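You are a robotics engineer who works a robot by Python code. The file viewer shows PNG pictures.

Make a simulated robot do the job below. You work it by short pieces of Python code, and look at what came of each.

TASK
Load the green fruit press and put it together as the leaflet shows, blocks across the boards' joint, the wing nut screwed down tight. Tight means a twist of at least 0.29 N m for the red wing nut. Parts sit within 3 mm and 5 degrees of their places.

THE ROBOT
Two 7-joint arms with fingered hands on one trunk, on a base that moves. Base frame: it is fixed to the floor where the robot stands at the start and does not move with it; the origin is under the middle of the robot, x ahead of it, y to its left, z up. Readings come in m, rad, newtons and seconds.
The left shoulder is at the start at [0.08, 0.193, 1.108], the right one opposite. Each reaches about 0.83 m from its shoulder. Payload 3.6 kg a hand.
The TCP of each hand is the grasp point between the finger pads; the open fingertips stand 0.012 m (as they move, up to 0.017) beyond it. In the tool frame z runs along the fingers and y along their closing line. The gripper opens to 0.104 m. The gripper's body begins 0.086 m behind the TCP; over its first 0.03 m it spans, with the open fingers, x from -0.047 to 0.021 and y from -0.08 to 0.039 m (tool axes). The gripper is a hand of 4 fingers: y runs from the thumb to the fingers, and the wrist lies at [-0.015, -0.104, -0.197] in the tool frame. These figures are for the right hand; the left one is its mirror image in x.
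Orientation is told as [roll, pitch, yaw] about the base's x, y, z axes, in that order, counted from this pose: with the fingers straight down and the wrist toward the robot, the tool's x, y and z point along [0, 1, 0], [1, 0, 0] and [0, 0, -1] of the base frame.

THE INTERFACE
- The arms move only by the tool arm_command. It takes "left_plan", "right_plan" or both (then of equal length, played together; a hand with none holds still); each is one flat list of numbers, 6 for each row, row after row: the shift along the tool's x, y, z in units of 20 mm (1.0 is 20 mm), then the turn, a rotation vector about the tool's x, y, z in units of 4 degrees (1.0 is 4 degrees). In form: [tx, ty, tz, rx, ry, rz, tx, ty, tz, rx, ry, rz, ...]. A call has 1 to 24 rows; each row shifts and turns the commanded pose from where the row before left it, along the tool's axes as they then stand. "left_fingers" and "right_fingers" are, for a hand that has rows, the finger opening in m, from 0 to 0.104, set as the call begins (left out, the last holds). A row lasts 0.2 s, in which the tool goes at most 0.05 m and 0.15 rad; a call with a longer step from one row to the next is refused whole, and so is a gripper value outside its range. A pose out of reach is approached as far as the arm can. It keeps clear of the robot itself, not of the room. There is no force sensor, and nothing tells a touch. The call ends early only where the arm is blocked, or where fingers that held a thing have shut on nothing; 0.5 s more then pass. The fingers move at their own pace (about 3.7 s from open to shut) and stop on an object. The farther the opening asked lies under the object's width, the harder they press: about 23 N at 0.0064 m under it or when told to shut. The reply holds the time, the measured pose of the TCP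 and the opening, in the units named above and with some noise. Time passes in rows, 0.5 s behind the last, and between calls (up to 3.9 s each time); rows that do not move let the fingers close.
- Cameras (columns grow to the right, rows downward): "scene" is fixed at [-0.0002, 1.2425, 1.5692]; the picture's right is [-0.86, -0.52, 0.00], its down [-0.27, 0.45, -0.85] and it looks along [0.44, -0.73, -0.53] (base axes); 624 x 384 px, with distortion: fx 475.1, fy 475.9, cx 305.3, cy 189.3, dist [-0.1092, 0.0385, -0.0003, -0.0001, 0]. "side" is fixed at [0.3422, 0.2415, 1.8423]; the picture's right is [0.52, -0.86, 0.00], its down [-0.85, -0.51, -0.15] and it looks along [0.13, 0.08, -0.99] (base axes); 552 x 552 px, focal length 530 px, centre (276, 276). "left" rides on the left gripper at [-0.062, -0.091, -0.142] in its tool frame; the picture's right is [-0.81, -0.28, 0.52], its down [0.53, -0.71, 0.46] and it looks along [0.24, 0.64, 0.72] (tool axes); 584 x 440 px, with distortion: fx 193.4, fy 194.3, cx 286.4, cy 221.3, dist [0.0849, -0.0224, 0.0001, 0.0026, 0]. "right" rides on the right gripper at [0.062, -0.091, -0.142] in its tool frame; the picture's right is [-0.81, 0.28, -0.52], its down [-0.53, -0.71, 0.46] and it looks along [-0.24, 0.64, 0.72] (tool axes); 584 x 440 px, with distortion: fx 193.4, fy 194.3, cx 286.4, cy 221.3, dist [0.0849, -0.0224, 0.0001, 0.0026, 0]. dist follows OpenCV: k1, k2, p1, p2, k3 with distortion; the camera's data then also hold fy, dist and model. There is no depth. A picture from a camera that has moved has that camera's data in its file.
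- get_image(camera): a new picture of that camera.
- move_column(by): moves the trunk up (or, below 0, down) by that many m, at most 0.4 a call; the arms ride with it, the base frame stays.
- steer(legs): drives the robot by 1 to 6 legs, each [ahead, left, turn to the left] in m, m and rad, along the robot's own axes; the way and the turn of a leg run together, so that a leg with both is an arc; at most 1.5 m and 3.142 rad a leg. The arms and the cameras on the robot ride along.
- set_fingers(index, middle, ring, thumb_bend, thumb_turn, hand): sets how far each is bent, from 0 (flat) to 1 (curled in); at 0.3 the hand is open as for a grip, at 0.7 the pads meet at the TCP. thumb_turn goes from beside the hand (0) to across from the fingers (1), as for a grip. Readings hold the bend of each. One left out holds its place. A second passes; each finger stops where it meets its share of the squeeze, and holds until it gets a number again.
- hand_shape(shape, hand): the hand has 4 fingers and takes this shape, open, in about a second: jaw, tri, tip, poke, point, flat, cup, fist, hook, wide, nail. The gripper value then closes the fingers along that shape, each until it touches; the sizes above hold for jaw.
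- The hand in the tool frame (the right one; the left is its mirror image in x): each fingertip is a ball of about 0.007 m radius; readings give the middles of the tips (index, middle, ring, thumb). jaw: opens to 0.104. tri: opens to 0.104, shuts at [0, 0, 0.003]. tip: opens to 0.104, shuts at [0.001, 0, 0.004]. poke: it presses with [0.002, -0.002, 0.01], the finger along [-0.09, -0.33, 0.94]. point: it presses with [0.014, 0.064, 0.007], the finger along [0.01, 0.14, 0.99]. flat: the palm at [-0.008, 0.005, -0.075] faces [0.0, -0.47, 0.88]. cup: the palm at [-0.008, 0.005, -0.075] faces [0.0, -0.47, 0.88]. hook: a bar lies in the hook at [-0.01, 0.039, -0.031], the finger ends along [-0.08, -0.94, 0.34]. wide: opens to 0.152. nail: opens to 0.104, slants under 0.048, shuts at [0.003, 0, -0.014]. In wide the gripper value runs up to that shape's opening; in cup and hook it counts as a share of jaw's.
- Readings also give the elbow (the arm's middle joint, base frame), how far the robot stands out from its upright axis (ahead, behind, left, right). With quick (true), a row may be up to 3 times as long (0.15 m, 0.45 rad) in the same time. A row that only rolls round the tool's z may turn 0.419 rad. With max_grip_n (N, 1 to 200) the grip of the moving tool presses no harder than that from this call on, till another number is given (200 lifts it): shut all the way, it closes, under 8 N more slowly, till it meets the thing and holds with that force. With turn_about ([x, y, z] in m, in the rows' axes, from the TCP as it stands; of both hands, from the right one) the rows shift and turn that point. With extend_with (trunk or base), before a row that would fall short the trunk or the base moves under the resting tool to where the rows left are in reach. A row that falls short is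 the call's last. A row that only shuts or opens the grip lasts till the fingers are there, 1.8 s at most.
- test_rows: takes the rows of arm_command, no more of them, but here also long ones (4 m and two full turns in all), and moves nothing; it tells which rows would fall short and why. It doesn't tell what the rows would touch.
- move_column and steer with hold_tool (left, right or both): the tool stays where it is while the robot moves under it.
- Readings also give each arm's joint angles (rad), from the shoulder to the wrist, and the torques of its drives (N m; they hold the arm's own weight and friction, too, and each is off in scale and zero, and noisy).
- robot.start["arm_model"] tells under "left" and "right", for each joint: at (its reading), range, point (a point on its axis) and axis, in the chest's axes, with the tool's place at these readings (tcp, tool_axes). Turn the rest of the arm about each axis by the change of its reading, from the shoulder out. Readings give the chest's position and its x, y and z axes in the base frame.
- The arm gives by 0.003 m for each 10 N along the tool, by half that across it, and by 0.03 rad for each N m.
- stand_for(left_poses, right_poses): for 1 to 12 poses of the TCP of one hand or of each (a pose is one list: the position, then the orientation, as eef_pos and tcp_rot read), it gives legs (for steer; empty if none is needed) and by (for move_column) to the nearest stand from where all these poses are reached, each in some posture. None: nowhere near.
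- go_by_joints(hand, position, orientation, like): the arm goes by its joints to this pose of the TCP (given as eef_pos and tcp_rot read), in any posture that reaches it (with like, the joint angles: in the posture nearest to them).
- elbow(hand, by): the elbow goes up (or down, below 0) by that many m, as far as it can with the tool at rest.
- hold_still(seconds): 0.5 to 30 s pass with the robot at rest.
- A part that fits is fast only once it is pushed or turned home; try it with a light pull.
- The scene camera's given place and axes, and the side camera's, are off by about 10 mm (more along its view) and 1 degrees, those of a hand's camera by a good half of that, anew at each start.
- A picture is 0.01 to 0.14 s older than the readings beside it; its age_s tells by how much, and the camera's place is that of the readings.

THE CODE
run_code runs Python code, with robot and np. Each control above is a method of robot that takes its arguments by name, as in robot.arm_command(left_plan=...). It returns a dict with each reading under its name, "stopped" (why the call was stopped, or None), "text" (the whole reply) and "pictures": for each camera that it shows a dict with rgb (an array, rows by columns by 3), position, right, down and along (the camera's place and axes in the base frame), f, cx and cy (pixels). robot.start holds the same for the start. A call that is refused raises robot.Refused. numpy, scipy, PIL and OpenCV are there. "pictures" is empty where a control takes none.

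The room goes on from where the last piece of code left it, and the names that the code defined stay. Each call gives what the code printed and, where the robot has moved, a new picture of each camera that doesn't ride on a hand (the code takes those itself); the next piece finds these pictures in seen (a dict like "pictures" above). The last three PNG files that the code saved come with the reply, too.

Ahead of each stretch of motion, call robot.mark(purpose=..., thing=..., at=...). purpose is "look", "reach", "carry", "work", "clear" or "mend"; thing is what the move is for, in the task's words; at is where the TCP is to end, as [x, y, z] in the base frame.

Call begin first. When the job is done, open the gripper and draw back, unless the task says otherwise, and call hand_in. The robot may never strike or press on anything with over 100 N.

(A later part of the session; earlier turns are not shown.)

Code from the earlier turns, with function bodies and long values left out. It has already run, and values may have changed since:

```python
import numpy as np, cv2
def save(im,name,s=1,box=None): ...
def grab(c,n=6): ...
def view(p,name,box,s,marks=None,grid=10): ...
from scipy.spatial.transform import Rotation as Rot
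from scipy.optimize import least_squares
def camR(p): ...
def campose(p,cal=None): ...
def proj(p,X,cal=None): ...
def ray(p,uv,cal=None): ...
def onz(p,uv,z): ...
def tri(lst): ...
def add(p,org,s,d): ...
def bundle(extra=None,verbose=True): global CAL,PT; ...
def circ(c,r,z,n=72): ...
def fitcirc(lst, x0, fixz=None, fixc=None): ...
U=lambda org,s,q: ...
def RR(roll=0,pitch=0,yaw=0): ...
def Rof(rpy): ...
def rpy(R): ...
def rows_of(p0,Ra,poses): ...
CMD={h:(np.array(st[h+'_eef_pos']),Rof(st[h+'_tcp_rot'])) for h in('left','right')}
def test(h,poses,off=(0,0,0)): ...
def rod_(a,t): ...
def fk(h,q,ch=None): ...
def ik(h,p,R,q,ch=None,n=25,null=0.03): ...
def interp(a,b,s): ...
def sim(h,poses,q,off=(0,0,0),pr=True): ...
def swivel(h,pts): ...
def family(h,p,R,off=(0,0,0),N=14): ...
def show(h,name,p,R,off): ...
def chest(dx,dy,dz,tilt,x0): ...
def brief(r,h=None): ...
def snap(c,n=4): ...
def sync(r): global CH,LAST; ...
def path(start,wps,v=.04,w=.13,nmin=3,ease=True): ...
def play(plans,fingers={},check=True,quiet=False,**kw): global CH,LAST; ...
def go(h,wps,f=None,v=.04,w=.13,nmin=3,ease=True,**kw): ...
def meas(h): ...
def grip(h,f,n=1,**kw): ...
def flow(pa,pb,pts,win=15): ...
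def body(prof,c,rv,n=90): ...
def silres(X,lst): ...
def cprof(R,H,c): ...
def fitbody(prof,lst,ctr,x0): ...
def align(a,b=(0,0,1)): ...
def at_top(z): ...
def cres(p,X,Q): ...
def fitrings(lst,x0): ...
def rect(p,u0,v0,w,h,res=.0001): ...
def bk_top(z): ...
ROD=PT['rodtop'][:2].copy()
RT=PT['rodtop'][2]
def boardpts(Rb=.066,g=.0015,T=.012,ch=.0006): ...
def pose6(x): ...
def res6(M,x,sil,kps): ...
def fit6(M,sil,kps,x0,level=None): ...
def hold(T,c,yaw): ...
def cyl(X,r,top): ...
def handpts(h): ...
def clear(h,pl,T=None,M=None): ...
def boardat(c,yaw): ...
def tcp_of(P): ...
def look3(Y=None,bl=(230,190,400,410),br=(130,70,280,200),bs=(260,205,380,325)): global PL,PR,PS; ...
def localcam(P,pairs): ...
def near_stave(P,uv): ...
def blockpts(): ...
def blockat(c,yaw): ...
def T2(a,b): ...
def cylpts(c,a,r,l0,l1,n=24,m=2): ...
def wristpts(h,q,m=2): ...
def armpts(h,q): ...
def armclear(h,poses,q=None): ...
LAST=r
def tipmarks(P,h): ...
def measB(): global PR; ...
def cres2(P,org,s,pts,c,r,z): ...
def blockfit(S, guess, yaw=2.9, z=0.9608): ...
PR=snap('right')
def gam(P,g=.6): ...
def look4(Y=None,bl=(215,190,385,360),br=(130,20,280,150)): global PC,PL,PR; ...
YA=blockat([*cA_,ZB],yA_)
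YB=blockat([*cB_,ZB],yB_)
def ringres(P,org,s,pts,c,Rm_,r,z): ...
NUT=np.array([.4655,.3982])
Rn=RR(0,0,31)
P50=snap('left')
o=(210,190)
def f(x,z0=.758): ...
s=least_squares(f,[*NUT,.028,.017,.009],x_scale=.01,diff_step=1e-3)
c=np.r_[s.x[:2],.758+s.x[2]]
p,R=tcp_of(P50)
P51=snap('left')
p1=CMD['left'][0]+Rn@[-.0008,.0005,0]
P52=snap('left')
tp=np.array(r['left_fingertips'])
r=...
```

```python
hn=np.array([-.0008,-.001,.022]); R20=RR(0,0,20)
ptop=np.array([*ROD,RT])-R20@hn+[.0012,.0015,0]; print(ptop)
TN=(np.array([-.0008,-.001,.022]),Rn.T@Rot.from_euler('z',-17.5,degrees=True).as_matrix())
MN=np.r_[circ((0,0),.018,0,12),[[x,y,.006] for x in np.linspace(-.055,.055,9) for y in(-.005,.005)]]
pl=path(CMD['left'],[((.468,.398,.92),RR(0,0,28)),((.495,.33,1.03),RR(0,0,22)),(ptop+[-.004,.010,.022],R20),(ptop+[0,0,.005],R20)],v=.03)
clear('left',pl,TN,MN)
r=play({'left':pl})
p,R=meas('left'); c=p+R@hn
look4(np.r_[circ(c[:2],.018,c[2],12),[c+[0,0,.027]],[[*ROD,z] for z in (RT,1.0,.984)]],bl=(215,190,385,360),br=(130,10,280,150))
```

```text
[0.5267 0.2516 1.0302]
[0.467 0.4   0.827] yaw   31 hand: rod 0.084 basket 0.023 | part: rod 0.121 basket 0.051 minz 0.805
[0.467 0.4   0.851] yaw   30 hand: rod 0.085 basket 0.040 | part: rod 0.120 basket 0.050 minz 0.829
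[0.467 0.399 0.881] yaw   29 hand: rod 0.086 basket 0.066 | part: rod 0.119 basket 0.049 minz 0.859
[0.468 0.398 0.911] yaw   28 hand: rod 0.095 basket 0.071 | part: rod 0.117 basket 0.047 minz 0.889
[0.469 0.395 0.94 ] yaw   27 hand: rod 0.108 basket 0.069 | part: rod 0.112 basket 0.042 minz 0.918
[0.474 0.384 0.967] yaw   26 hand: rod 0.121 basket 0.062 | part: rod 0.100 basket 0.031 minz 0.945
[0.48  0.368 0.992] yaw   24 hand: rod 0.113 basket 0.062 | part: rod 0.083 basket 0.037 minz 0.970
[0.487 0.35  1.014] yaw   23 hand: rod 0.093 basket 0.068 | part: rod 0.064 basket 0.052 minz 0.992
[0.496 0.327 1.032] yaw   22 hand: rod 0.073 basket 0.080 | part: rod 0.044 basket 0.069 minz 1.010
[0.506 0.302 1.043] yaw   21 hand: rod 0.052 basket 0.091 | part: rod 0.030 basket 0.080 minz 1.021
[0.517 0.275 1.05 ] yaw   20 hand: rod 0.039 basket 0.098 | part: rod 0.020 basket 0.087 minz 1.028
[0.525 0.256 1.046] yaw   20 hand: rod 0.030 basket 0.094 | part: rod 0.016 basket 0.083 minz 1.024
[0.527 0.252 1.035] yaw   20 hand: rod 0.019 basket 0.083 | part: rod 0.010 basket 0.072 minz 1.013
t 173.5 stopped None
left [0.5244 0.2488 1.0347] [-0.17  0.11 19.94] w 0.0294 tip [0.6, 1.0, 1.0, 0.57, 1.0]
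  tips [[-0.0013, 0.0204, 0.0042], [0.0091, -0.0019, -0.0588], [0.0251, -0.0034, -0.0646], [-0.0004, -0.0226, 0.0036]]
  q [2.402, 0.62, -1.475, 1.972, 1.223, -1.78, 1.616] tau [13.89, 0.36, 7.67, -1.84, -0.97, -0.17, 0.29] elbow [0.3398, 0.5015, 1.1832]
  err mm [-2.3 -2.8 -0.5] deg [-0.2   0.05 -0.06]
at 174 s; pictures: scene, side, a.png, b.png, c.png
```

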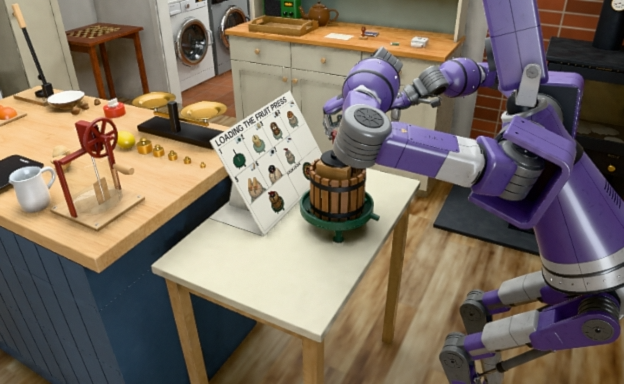

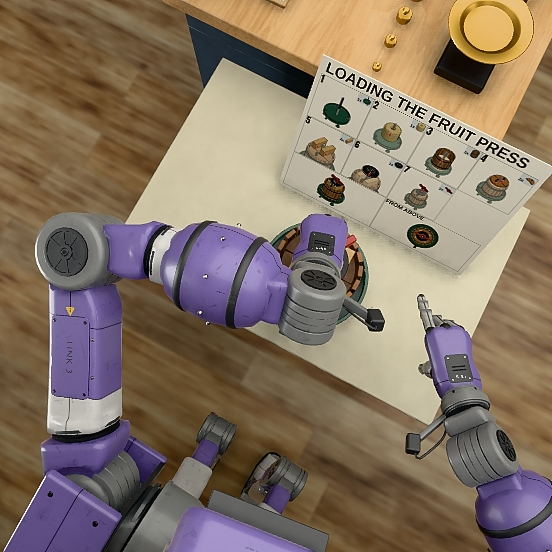

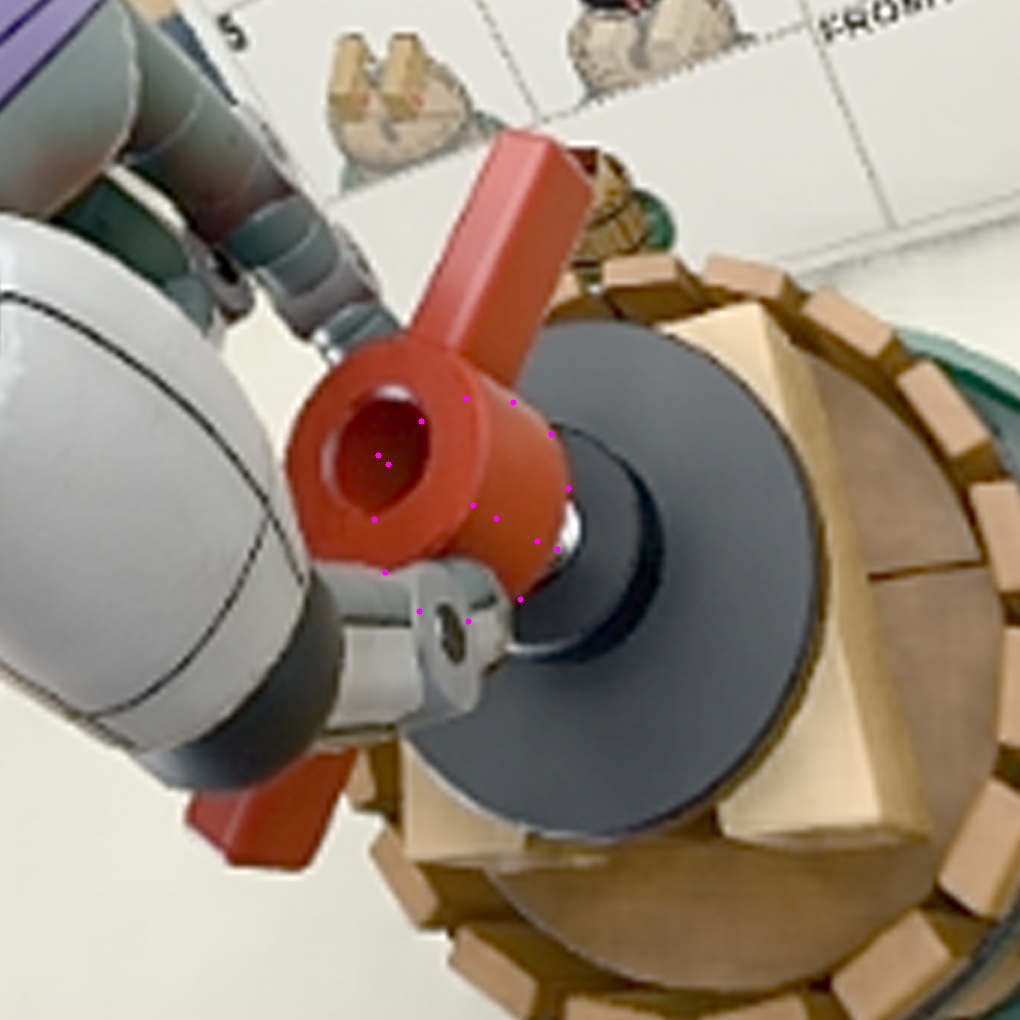

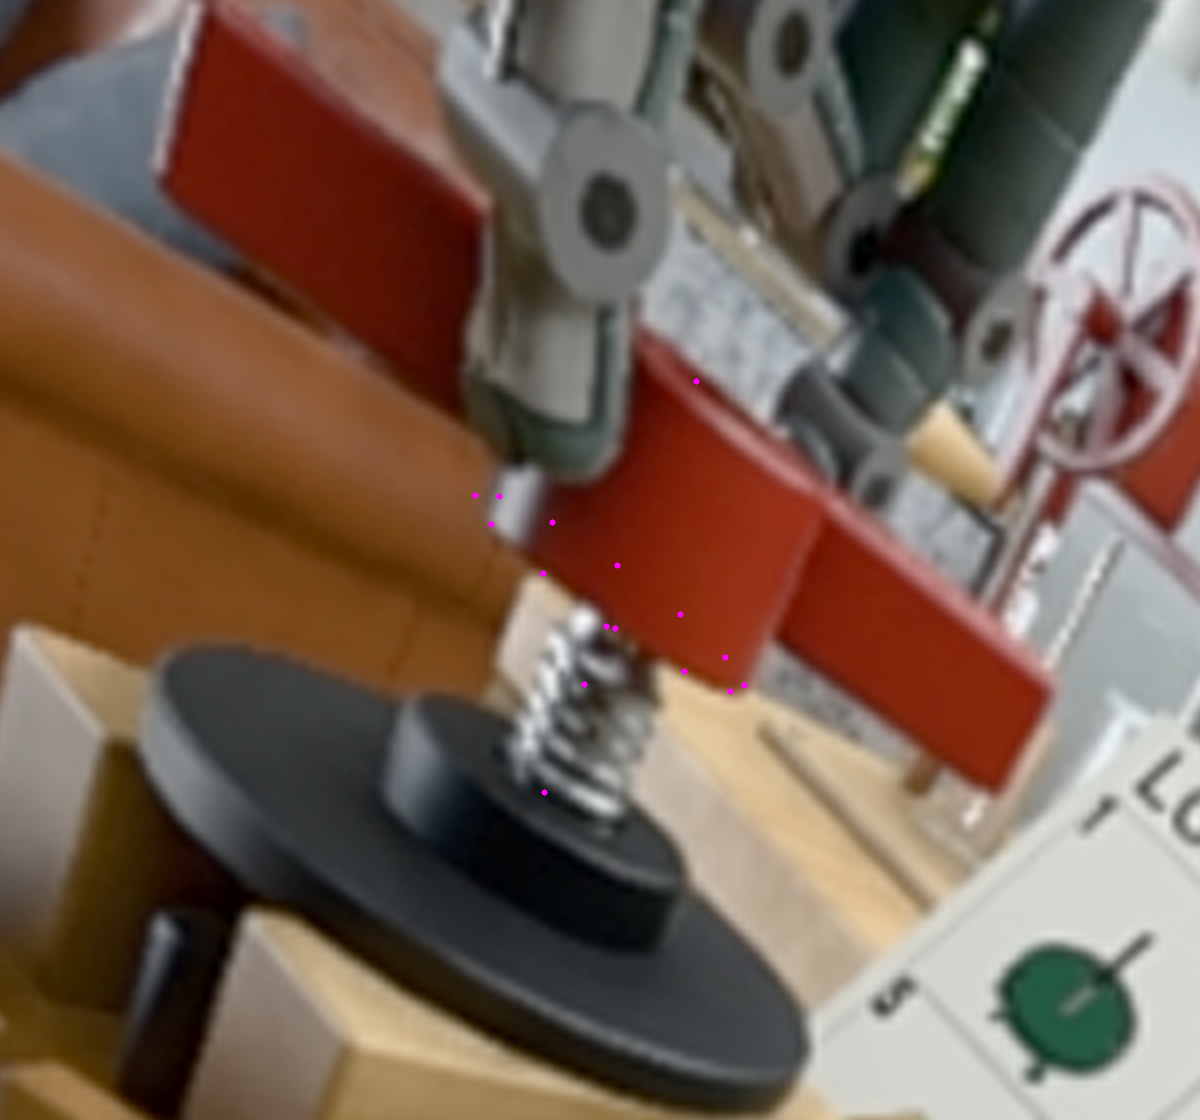

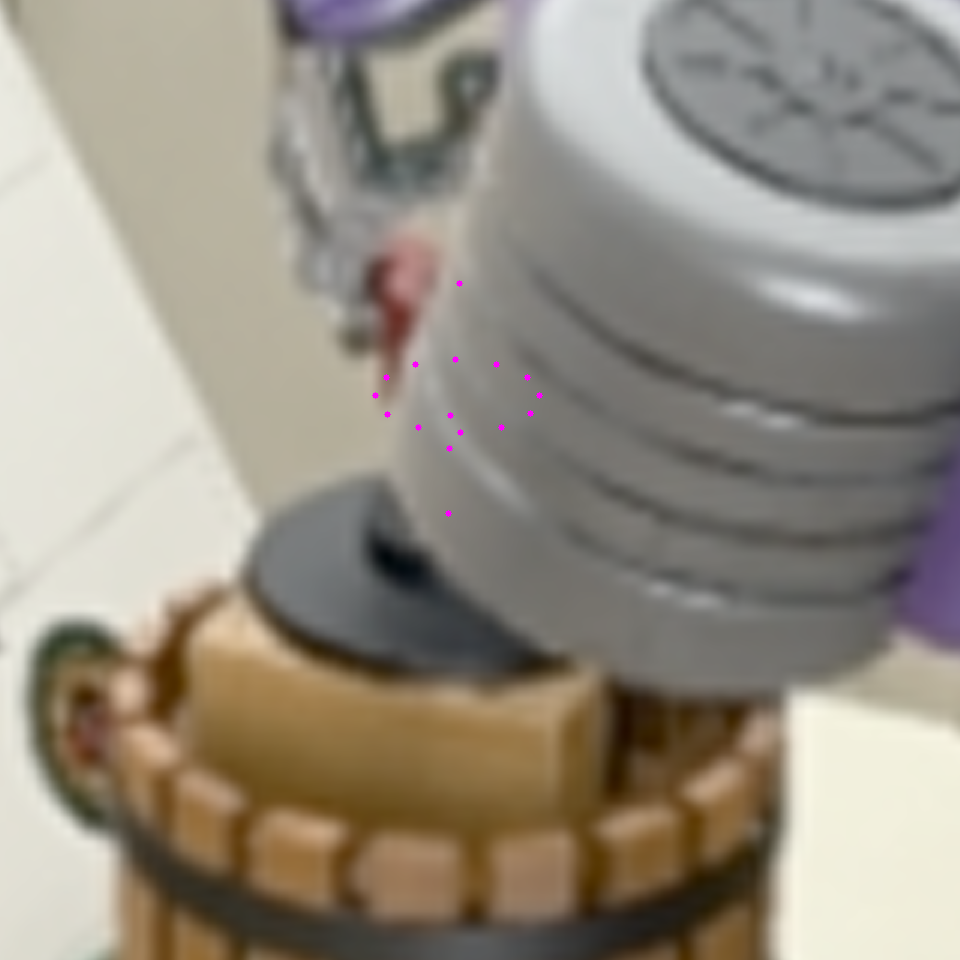

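```python
oL,sL,oR,sR_=(215,190),6,(130,10),8
QL=localcam(PL,[(X,U(oL,sL,q)) for X,q in [(YA[3],(406,862)),(YB[3],(722,838)),(YB[2],(880,823)),(YB[6],(931,839)),(YB[1],(757,303))]])
QR=localcam(PR,[(X,U(oR,sR_,q)) for X,q in [(YA[3],(19,623)),(YA[2],(103,738)),(YB[3],(252,910)),(YB[2],(346,1044)),(np.r_[ROD,.995],(580,718))]])
def f(x):
    c=x[:3]; M=Rot.from_rotvec([x[3]-1,x[4]-1,0]).as_matrix()@Rot.from_euler('z',x[5]).as_matrix(); H,Rb,Lw,zb,zt,tw=x[6:12]
    kp=[(QL,oL,sL,(0,0,H),(378,450)),(QL,oL,sL,(Lw,tw,zt),(502,128)),(QL,oL,sL,(Lw,-tw,zt),(552,138)),(QL,oL,sL,(-Lw,tw,zt),(183,822)),(QL,oL,sL,(-Lw,-tw,zt),(228,860)),(QL,oL,sL,(Lw,-tw,zb),(598,192)),(QL,oL,sL,(-Lw,-tw,zb),(305,870)),
        (QR,oR,sR_,(-Lw,-tw,zt),(212,3)),(QR,oR,sR_,(-Lw,-tw,zb),(158,184)),(QR,oR,sR_,(Lw,-tw,zt),(1055,690)),(QR,oR,sR_,(Lw,-tw,zb),(1000,799))]
    return np.r_[np.concatenate([proj(Q,c+M@np.array(m))-U(o_,s_,q) for Q,o_,s_,m,q in kp]),ringres(QL,oL,sL,[(410,335),(285,455),(490,440),(450,530),(380,568),(325,378)],c,M,Rb,H),ringres(QL,oL,sL,[(568,490),(555,432),(540,575)],c,M,Rb,0),ringres(QR,oR,sR_,[(490,525),(745,690),(620,622)],c,M,Rb,0)]
s=least_squares(f,[*c,1,1,-.5,.027,.018,.055,.008,.026,.005],x_scale=.01,diff_step=1e-4); print(s.x[:3],(s.x[:3]-[*ROD,RT])*1000,np.degrees(s.x[3:5]-1),np.degrees(s.x[5]),s.x[6:],s.fun.round(1))
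print(tcp_of(PL)[0])
NP=s.x[6:].copy()
view(gam(PR,.7),'b.png',(170,50,240,130),14,marks=proj(QR,np.r_[[[*ROD,z] for z in (RT,1.0,.984)],circ(ROD,.02,.984,16),circ(s.x[:2],.018,s.x[2],16)]))
view(gam(PL,.7),'a.png',(255,230,365,340),9,marks=proj(QL,np.r_[circ(ROD,.02,.984,16),circ(ROD,.046,.970,24),circ(ROD,.008,.984,12)]))
```

```text
cam shift [-0.0004 -0.0003 -0.0005] [ 0.1 -0.1  0.1 -0.5 -0.2  0.1  0.3  0.5 -0.3  0.1 -0.1 -0.1 -0.2]
cam shift [-0.0014 -0.0002 -0.0009] [-0.6  0.2  0.5  0.2 -0.8  0.3  0.5 -0.3  0.3 -0.3 -0.5 -0.1 -0.3]
[0.5239 0.2473 1.0112] [-0.9255 -1.6998  3.0336] [-1.202   1.4034] -27.841048526504455 [0.0267 0.018  0.0547 0.009  0.0263 0.0049] [ 0.3 -0.   0.1  0.5 -0.3  0.1  0.2 -0.4  0.1 -0.3 -0.2 -0.3  0.5 -0.4 -0.8 -0.5  0.4 -0.3  0.6  0.3  0.2  0.6  0.2  0.1  0.8  0.2 -1.1 -0.2 -0.2  0.3 -0.
  0.7 -0.4 -0.8]
[0.5243 0.2486 1.0343]
at 174 s; pictures: b.png, a.png
```

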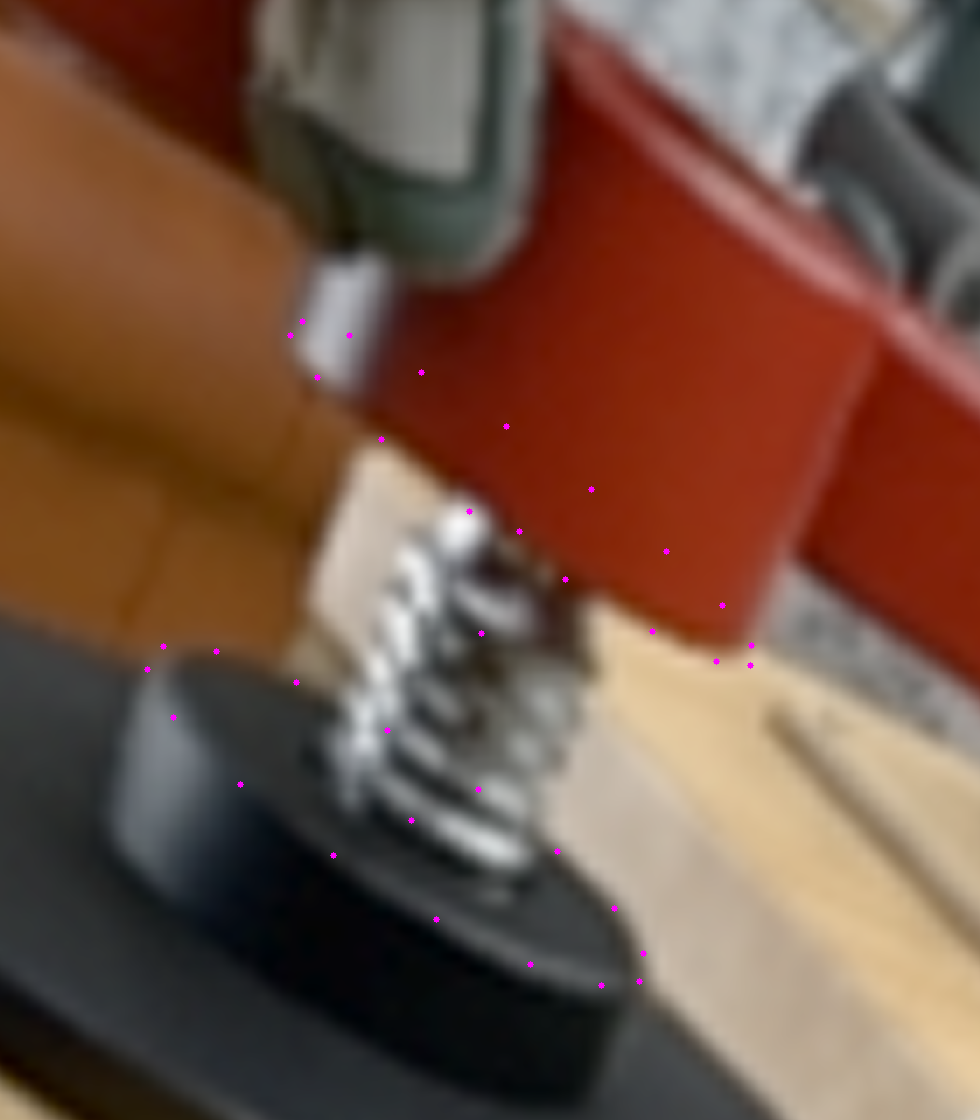

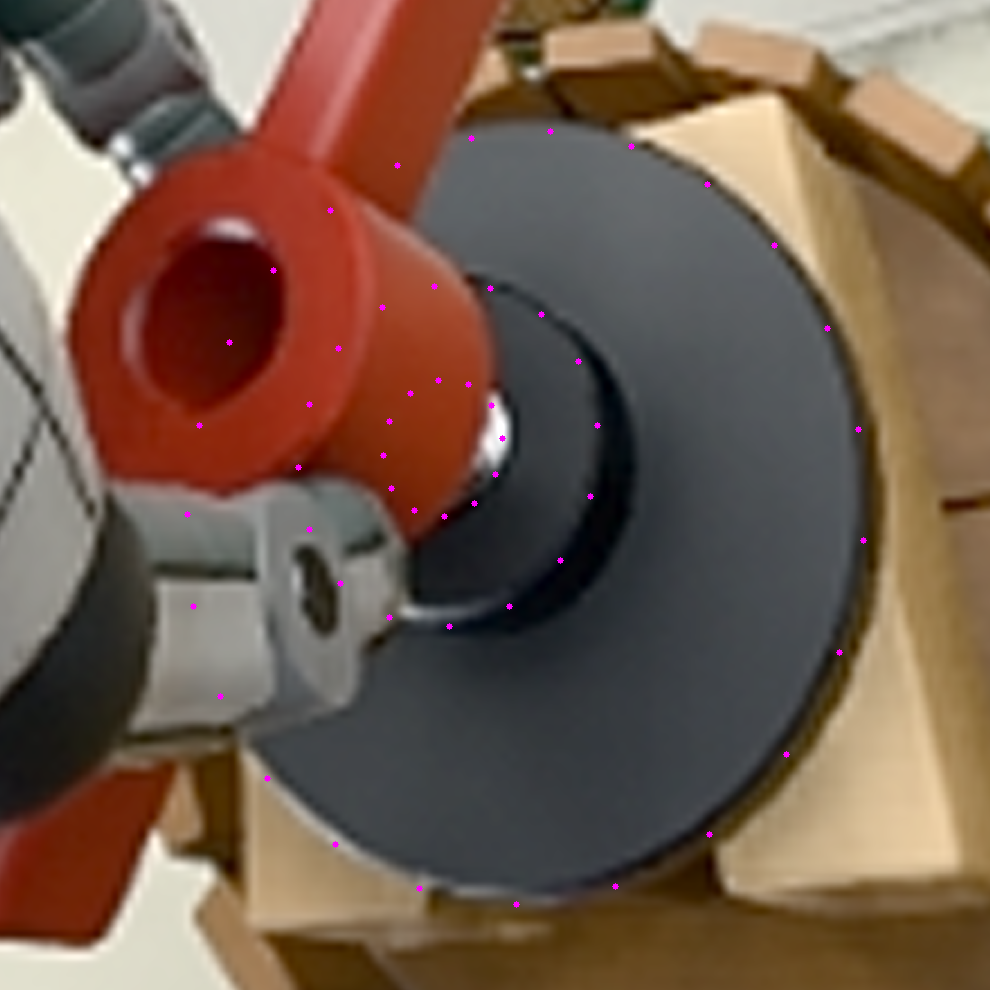

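```python
p0=CMD['left'][0]; pn=p0+[.0003,.0010,0]
r=play({'left':[(pn+[0,0,-z],R20) for z in (.002,.005,.008)]},check=False)
look4(None,bl=(215,190,385,360),br=(130,10,280,150)); print(tcp_of(PL)[0])
```

```text
t 174.4 stopped None
left [0.5255 0.2517 1.0267] [-0.17  0.   19.94] w 0.0294 tip [0.6, 1.0, 1.0, 0.57, 1.0]
  tips [[-0.0013, 0.0204, 0.0042], [0.0091, -0.0019, -0.0588], [0.0251, -0.0034, -0.0646], [-0.0004, -0.0226, 0.0036]]
  q [2.388, 0.627, -1.48, 1.979, 1.208, -1.772, 1.62] tau [13.97, -0.46, 7.63, -2.37, -0.92, -0.24, 0.26] elbow [0.3428, 0.5037, 1.1796]
  err mm [-1.5 -0.9 -0.5] deg [-0.16 -0.06 -0.06]
[0.5252 0.2504 1.0257]
at 174 s; pictures: scene, side, a.png, b.png, c.png
```

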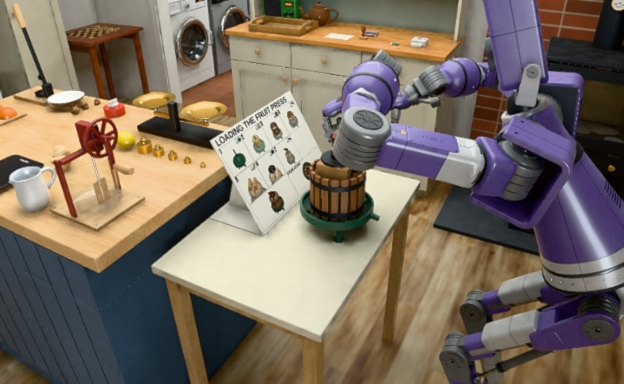

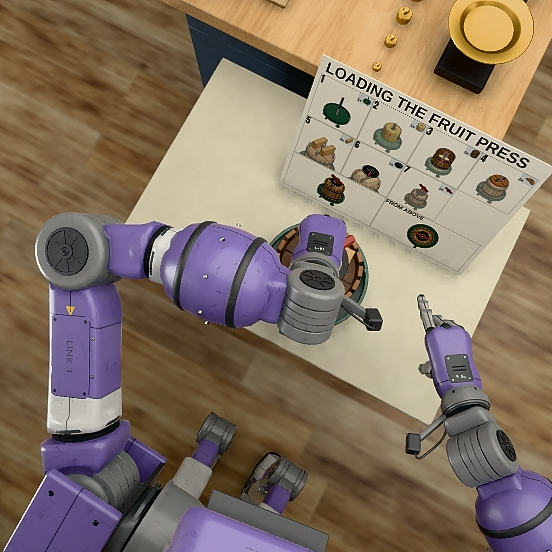

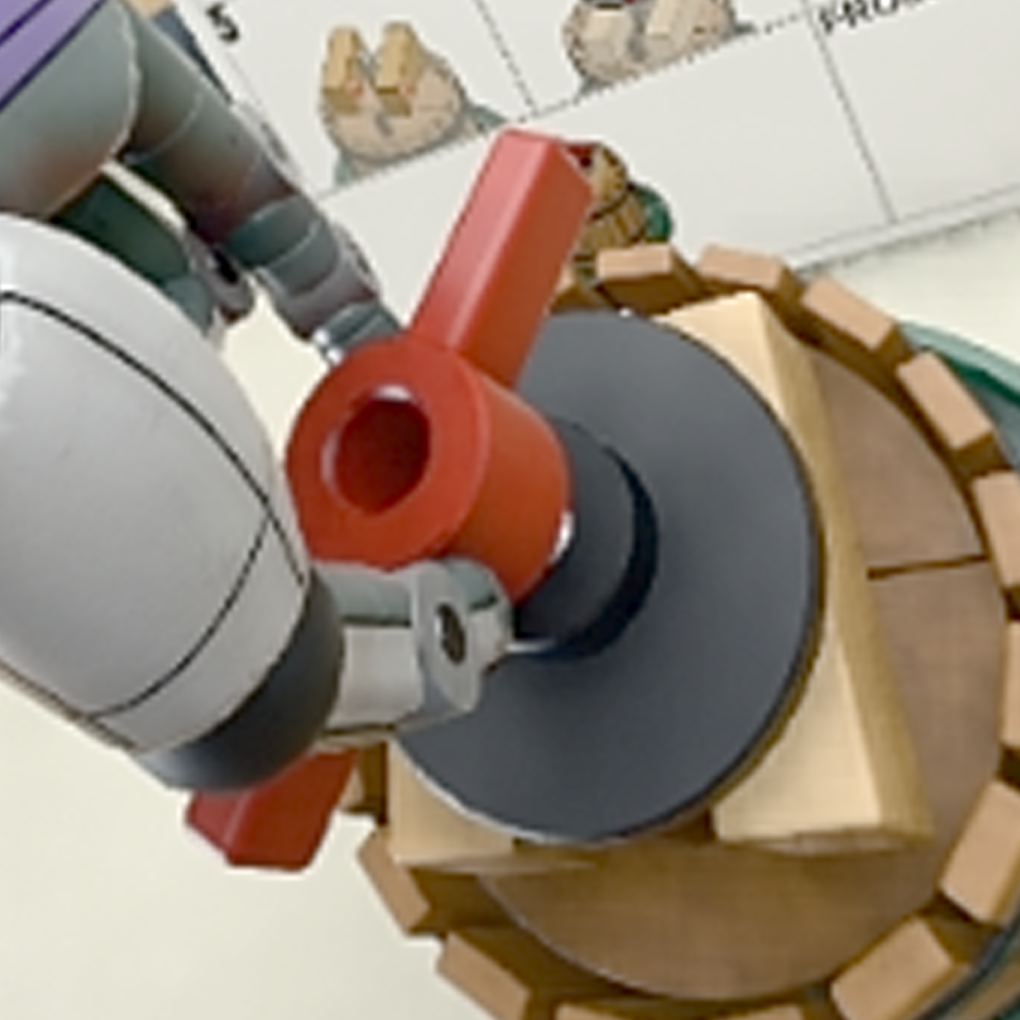

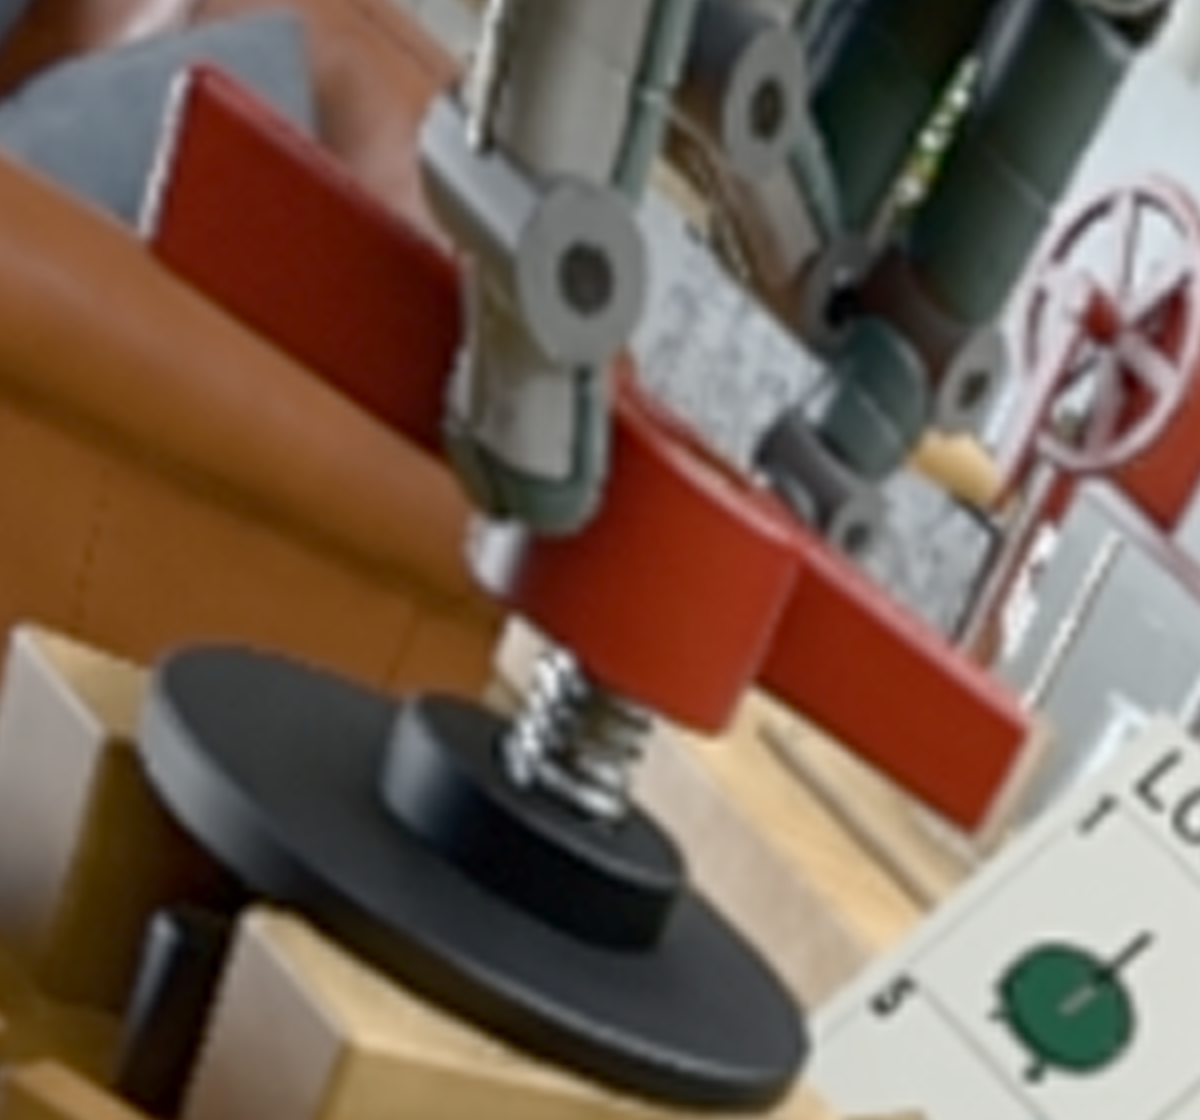

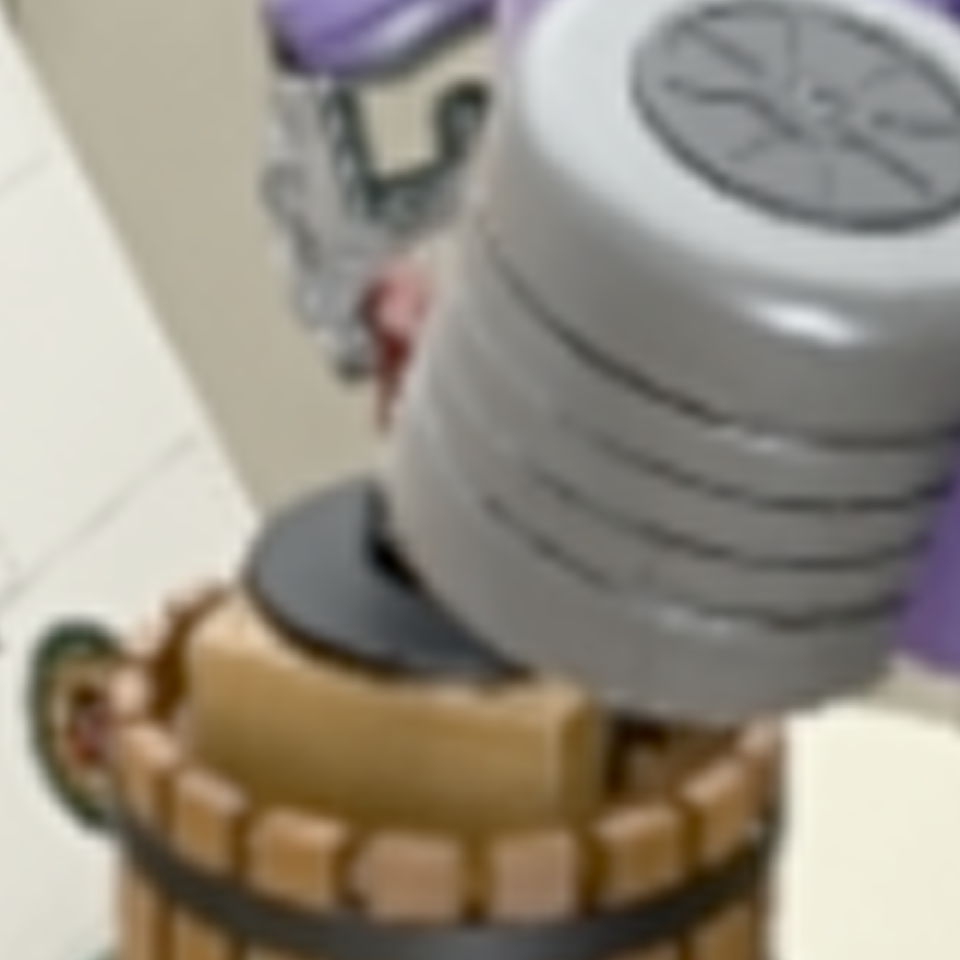

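```python
t0=np.array(LAST['left_joint torques'])
for k in range(6):
    p0=CMD['left'][0]
    r=play({'left':[(p0-[0,0,.0015],R20),(p0-[0,0,.003],R20)]},check=False,quiet=True)
    dt=np.array(r['left_joint torques'])-t0; e=(np.array(r['left_eef_pos'])-CMD['left'][0])*1000
    print(r['t'],r['left_eef_pos'],e.round(1),dt.round(2),r['left_fingertips'][0],r['left_fingertips'][3])
    if dt[0]+dt[2]<-2 or e[2]>1.3 or r['stopped']: break
look4(None,bl=(215,190,385,360),br=(130,10,280,150)); print(tcp_of(PL)[0])
```

```text
175.1 [0.5254, 0.2514, 1.0238] [-1.6 -1.2 -0.4] [ 0.02 -0.01 -0.1   0.75  0.51 -0.44 -0.12] [-0.0013, 0.0204, 0.0042] [-0.0005, -0.0224, 0.0029]
175.7 [0.5252, 0.2514, 1.0234] [-1.8 -1.2  2.2] [-1.87  0.94 -1.46  1.51  0.94 -0.4  -0.12] [-0.0008, 0.0212, 0.0048] [-0.0005, -0.0224, 0.0029]
[0.5271 0.252  1.0245]
at 176 s; pictures: scene, side, a.png, b.png, c.png
```

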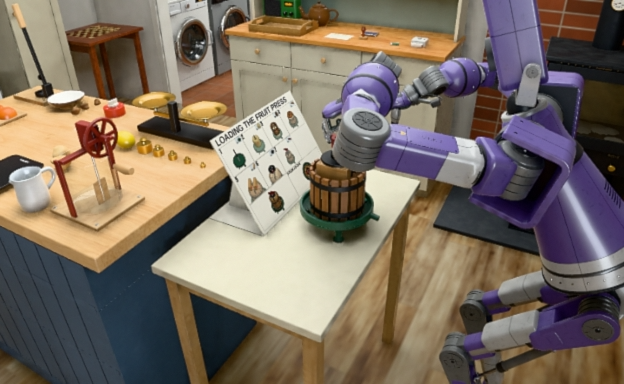

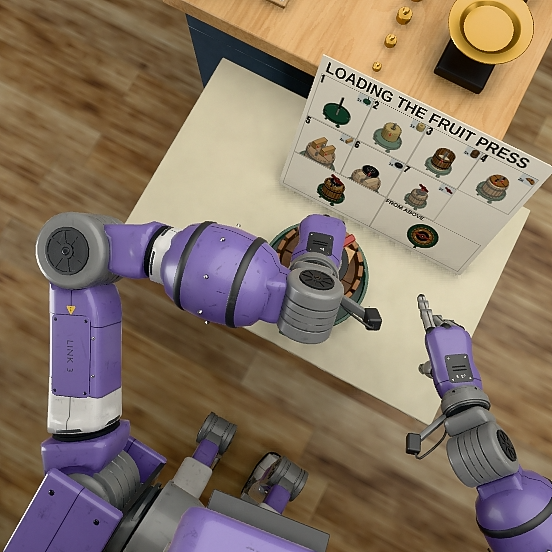

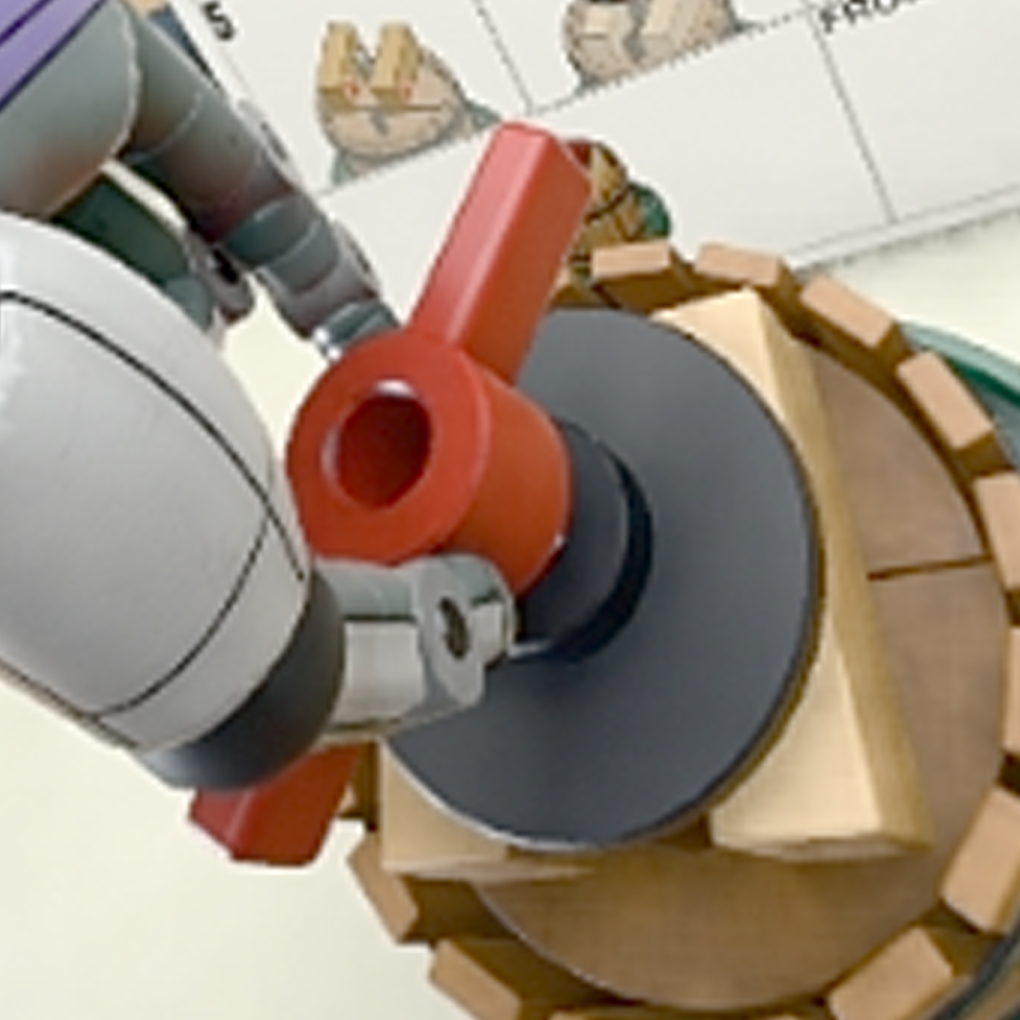

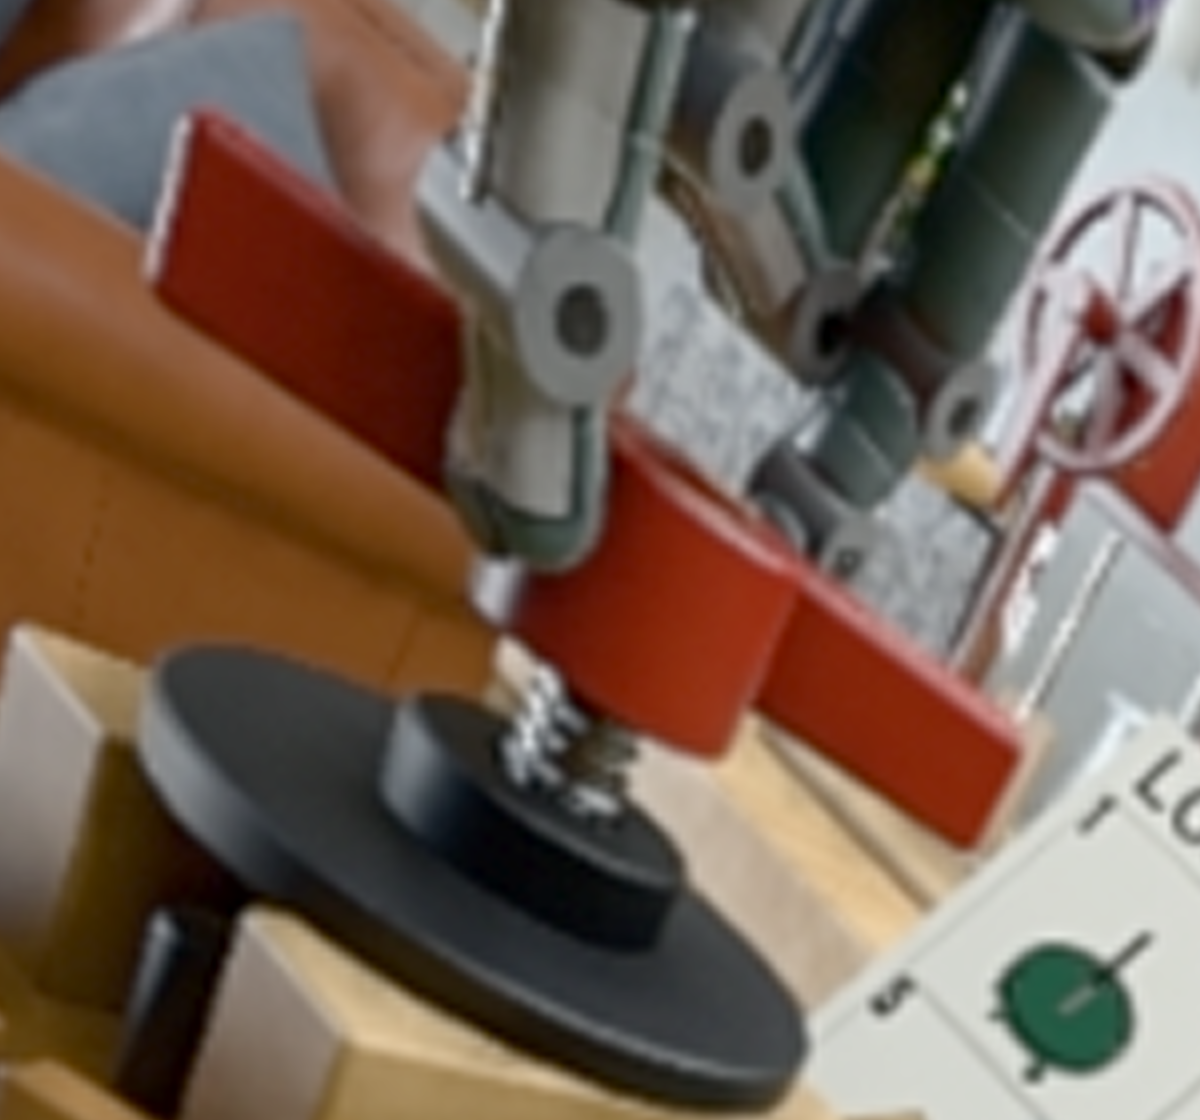

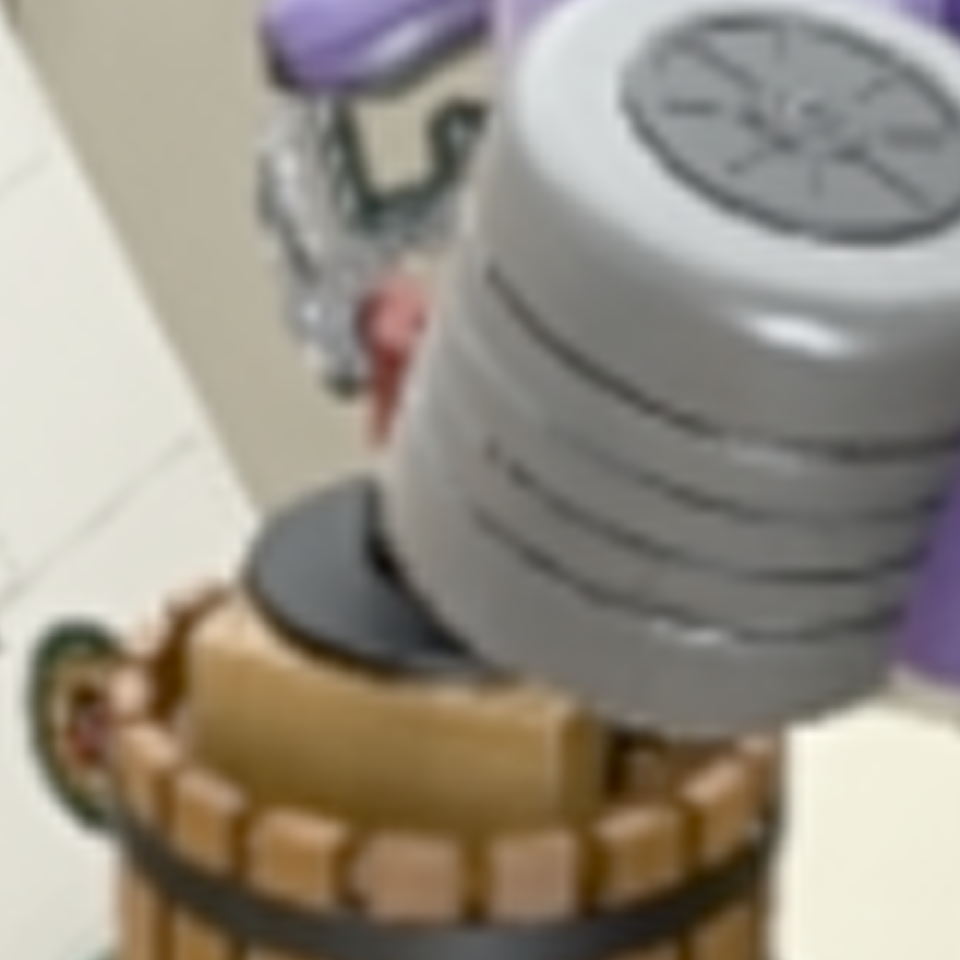

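```python
robot.mark(purpose='work',thing='red wing nut',at=[.525,.249,1.022])
hx=np.array([-.0008,-.0008,0]); AX=CMD['left'][0]+R20@hx; print(AX)
def twist(y0,y1,a0,a1,step=8.3):
    n=1
    while True:
        k=np.arange(n); wt=np.minimum(1,np.minimum(k+1,n-k)/2.)
        if wt.sum()*step>=abs(y1-y0): break
        n+=1
    s=np.cumsum(wt)/wt.sum(); out=[]
    for u in s:
        R=RR(0,0,y0+(y1-y0)*u); out.append((a0+(a1-a0)*u-R@hx,R))
    return out
AX1=AX+[-.0007,-.001,-.0014]
pl=twist(20,-130,AX,AX1); print(len(pl))
PR0=PR
r=play({'left':pl})
look4(None,bl=(215,190,385,360),br=(130,10,280,150)); print(tcp_of(PL)[0])
```

```text
[0.5265 0.2516 1.0212]
20
t 180.0 stopped None
left [0.5246 0.247  1.0208] [   0.17   -0.57 -130.  ] w 0.029 tip [0.61, 1.0, 1.0, 0.58, 1.0]
  tips [[-0.0004, 0.019, 0.0043], [0.0091, -0.0019, -0.0588], [0.0251, -0.0034, -0.0646], [0.0014, -0.025, 0.003]]
  q [2.164, 0.48, -1.227, 1.154, 2.135, -1.857, -1.393] tau [15.46, -1.23, 5.28, 0.78, 1.16, -0.61, 0.26] elbow [0.3723, 0.4609, 1.1259]
  err mm [-1.3 -2.5  1. ] deg [-0.55  0.24 -0.  ]
[0.5235 0.2492 1.0215]
at 180 s; pictures: scene, side, a.png, b.png, c.png
```

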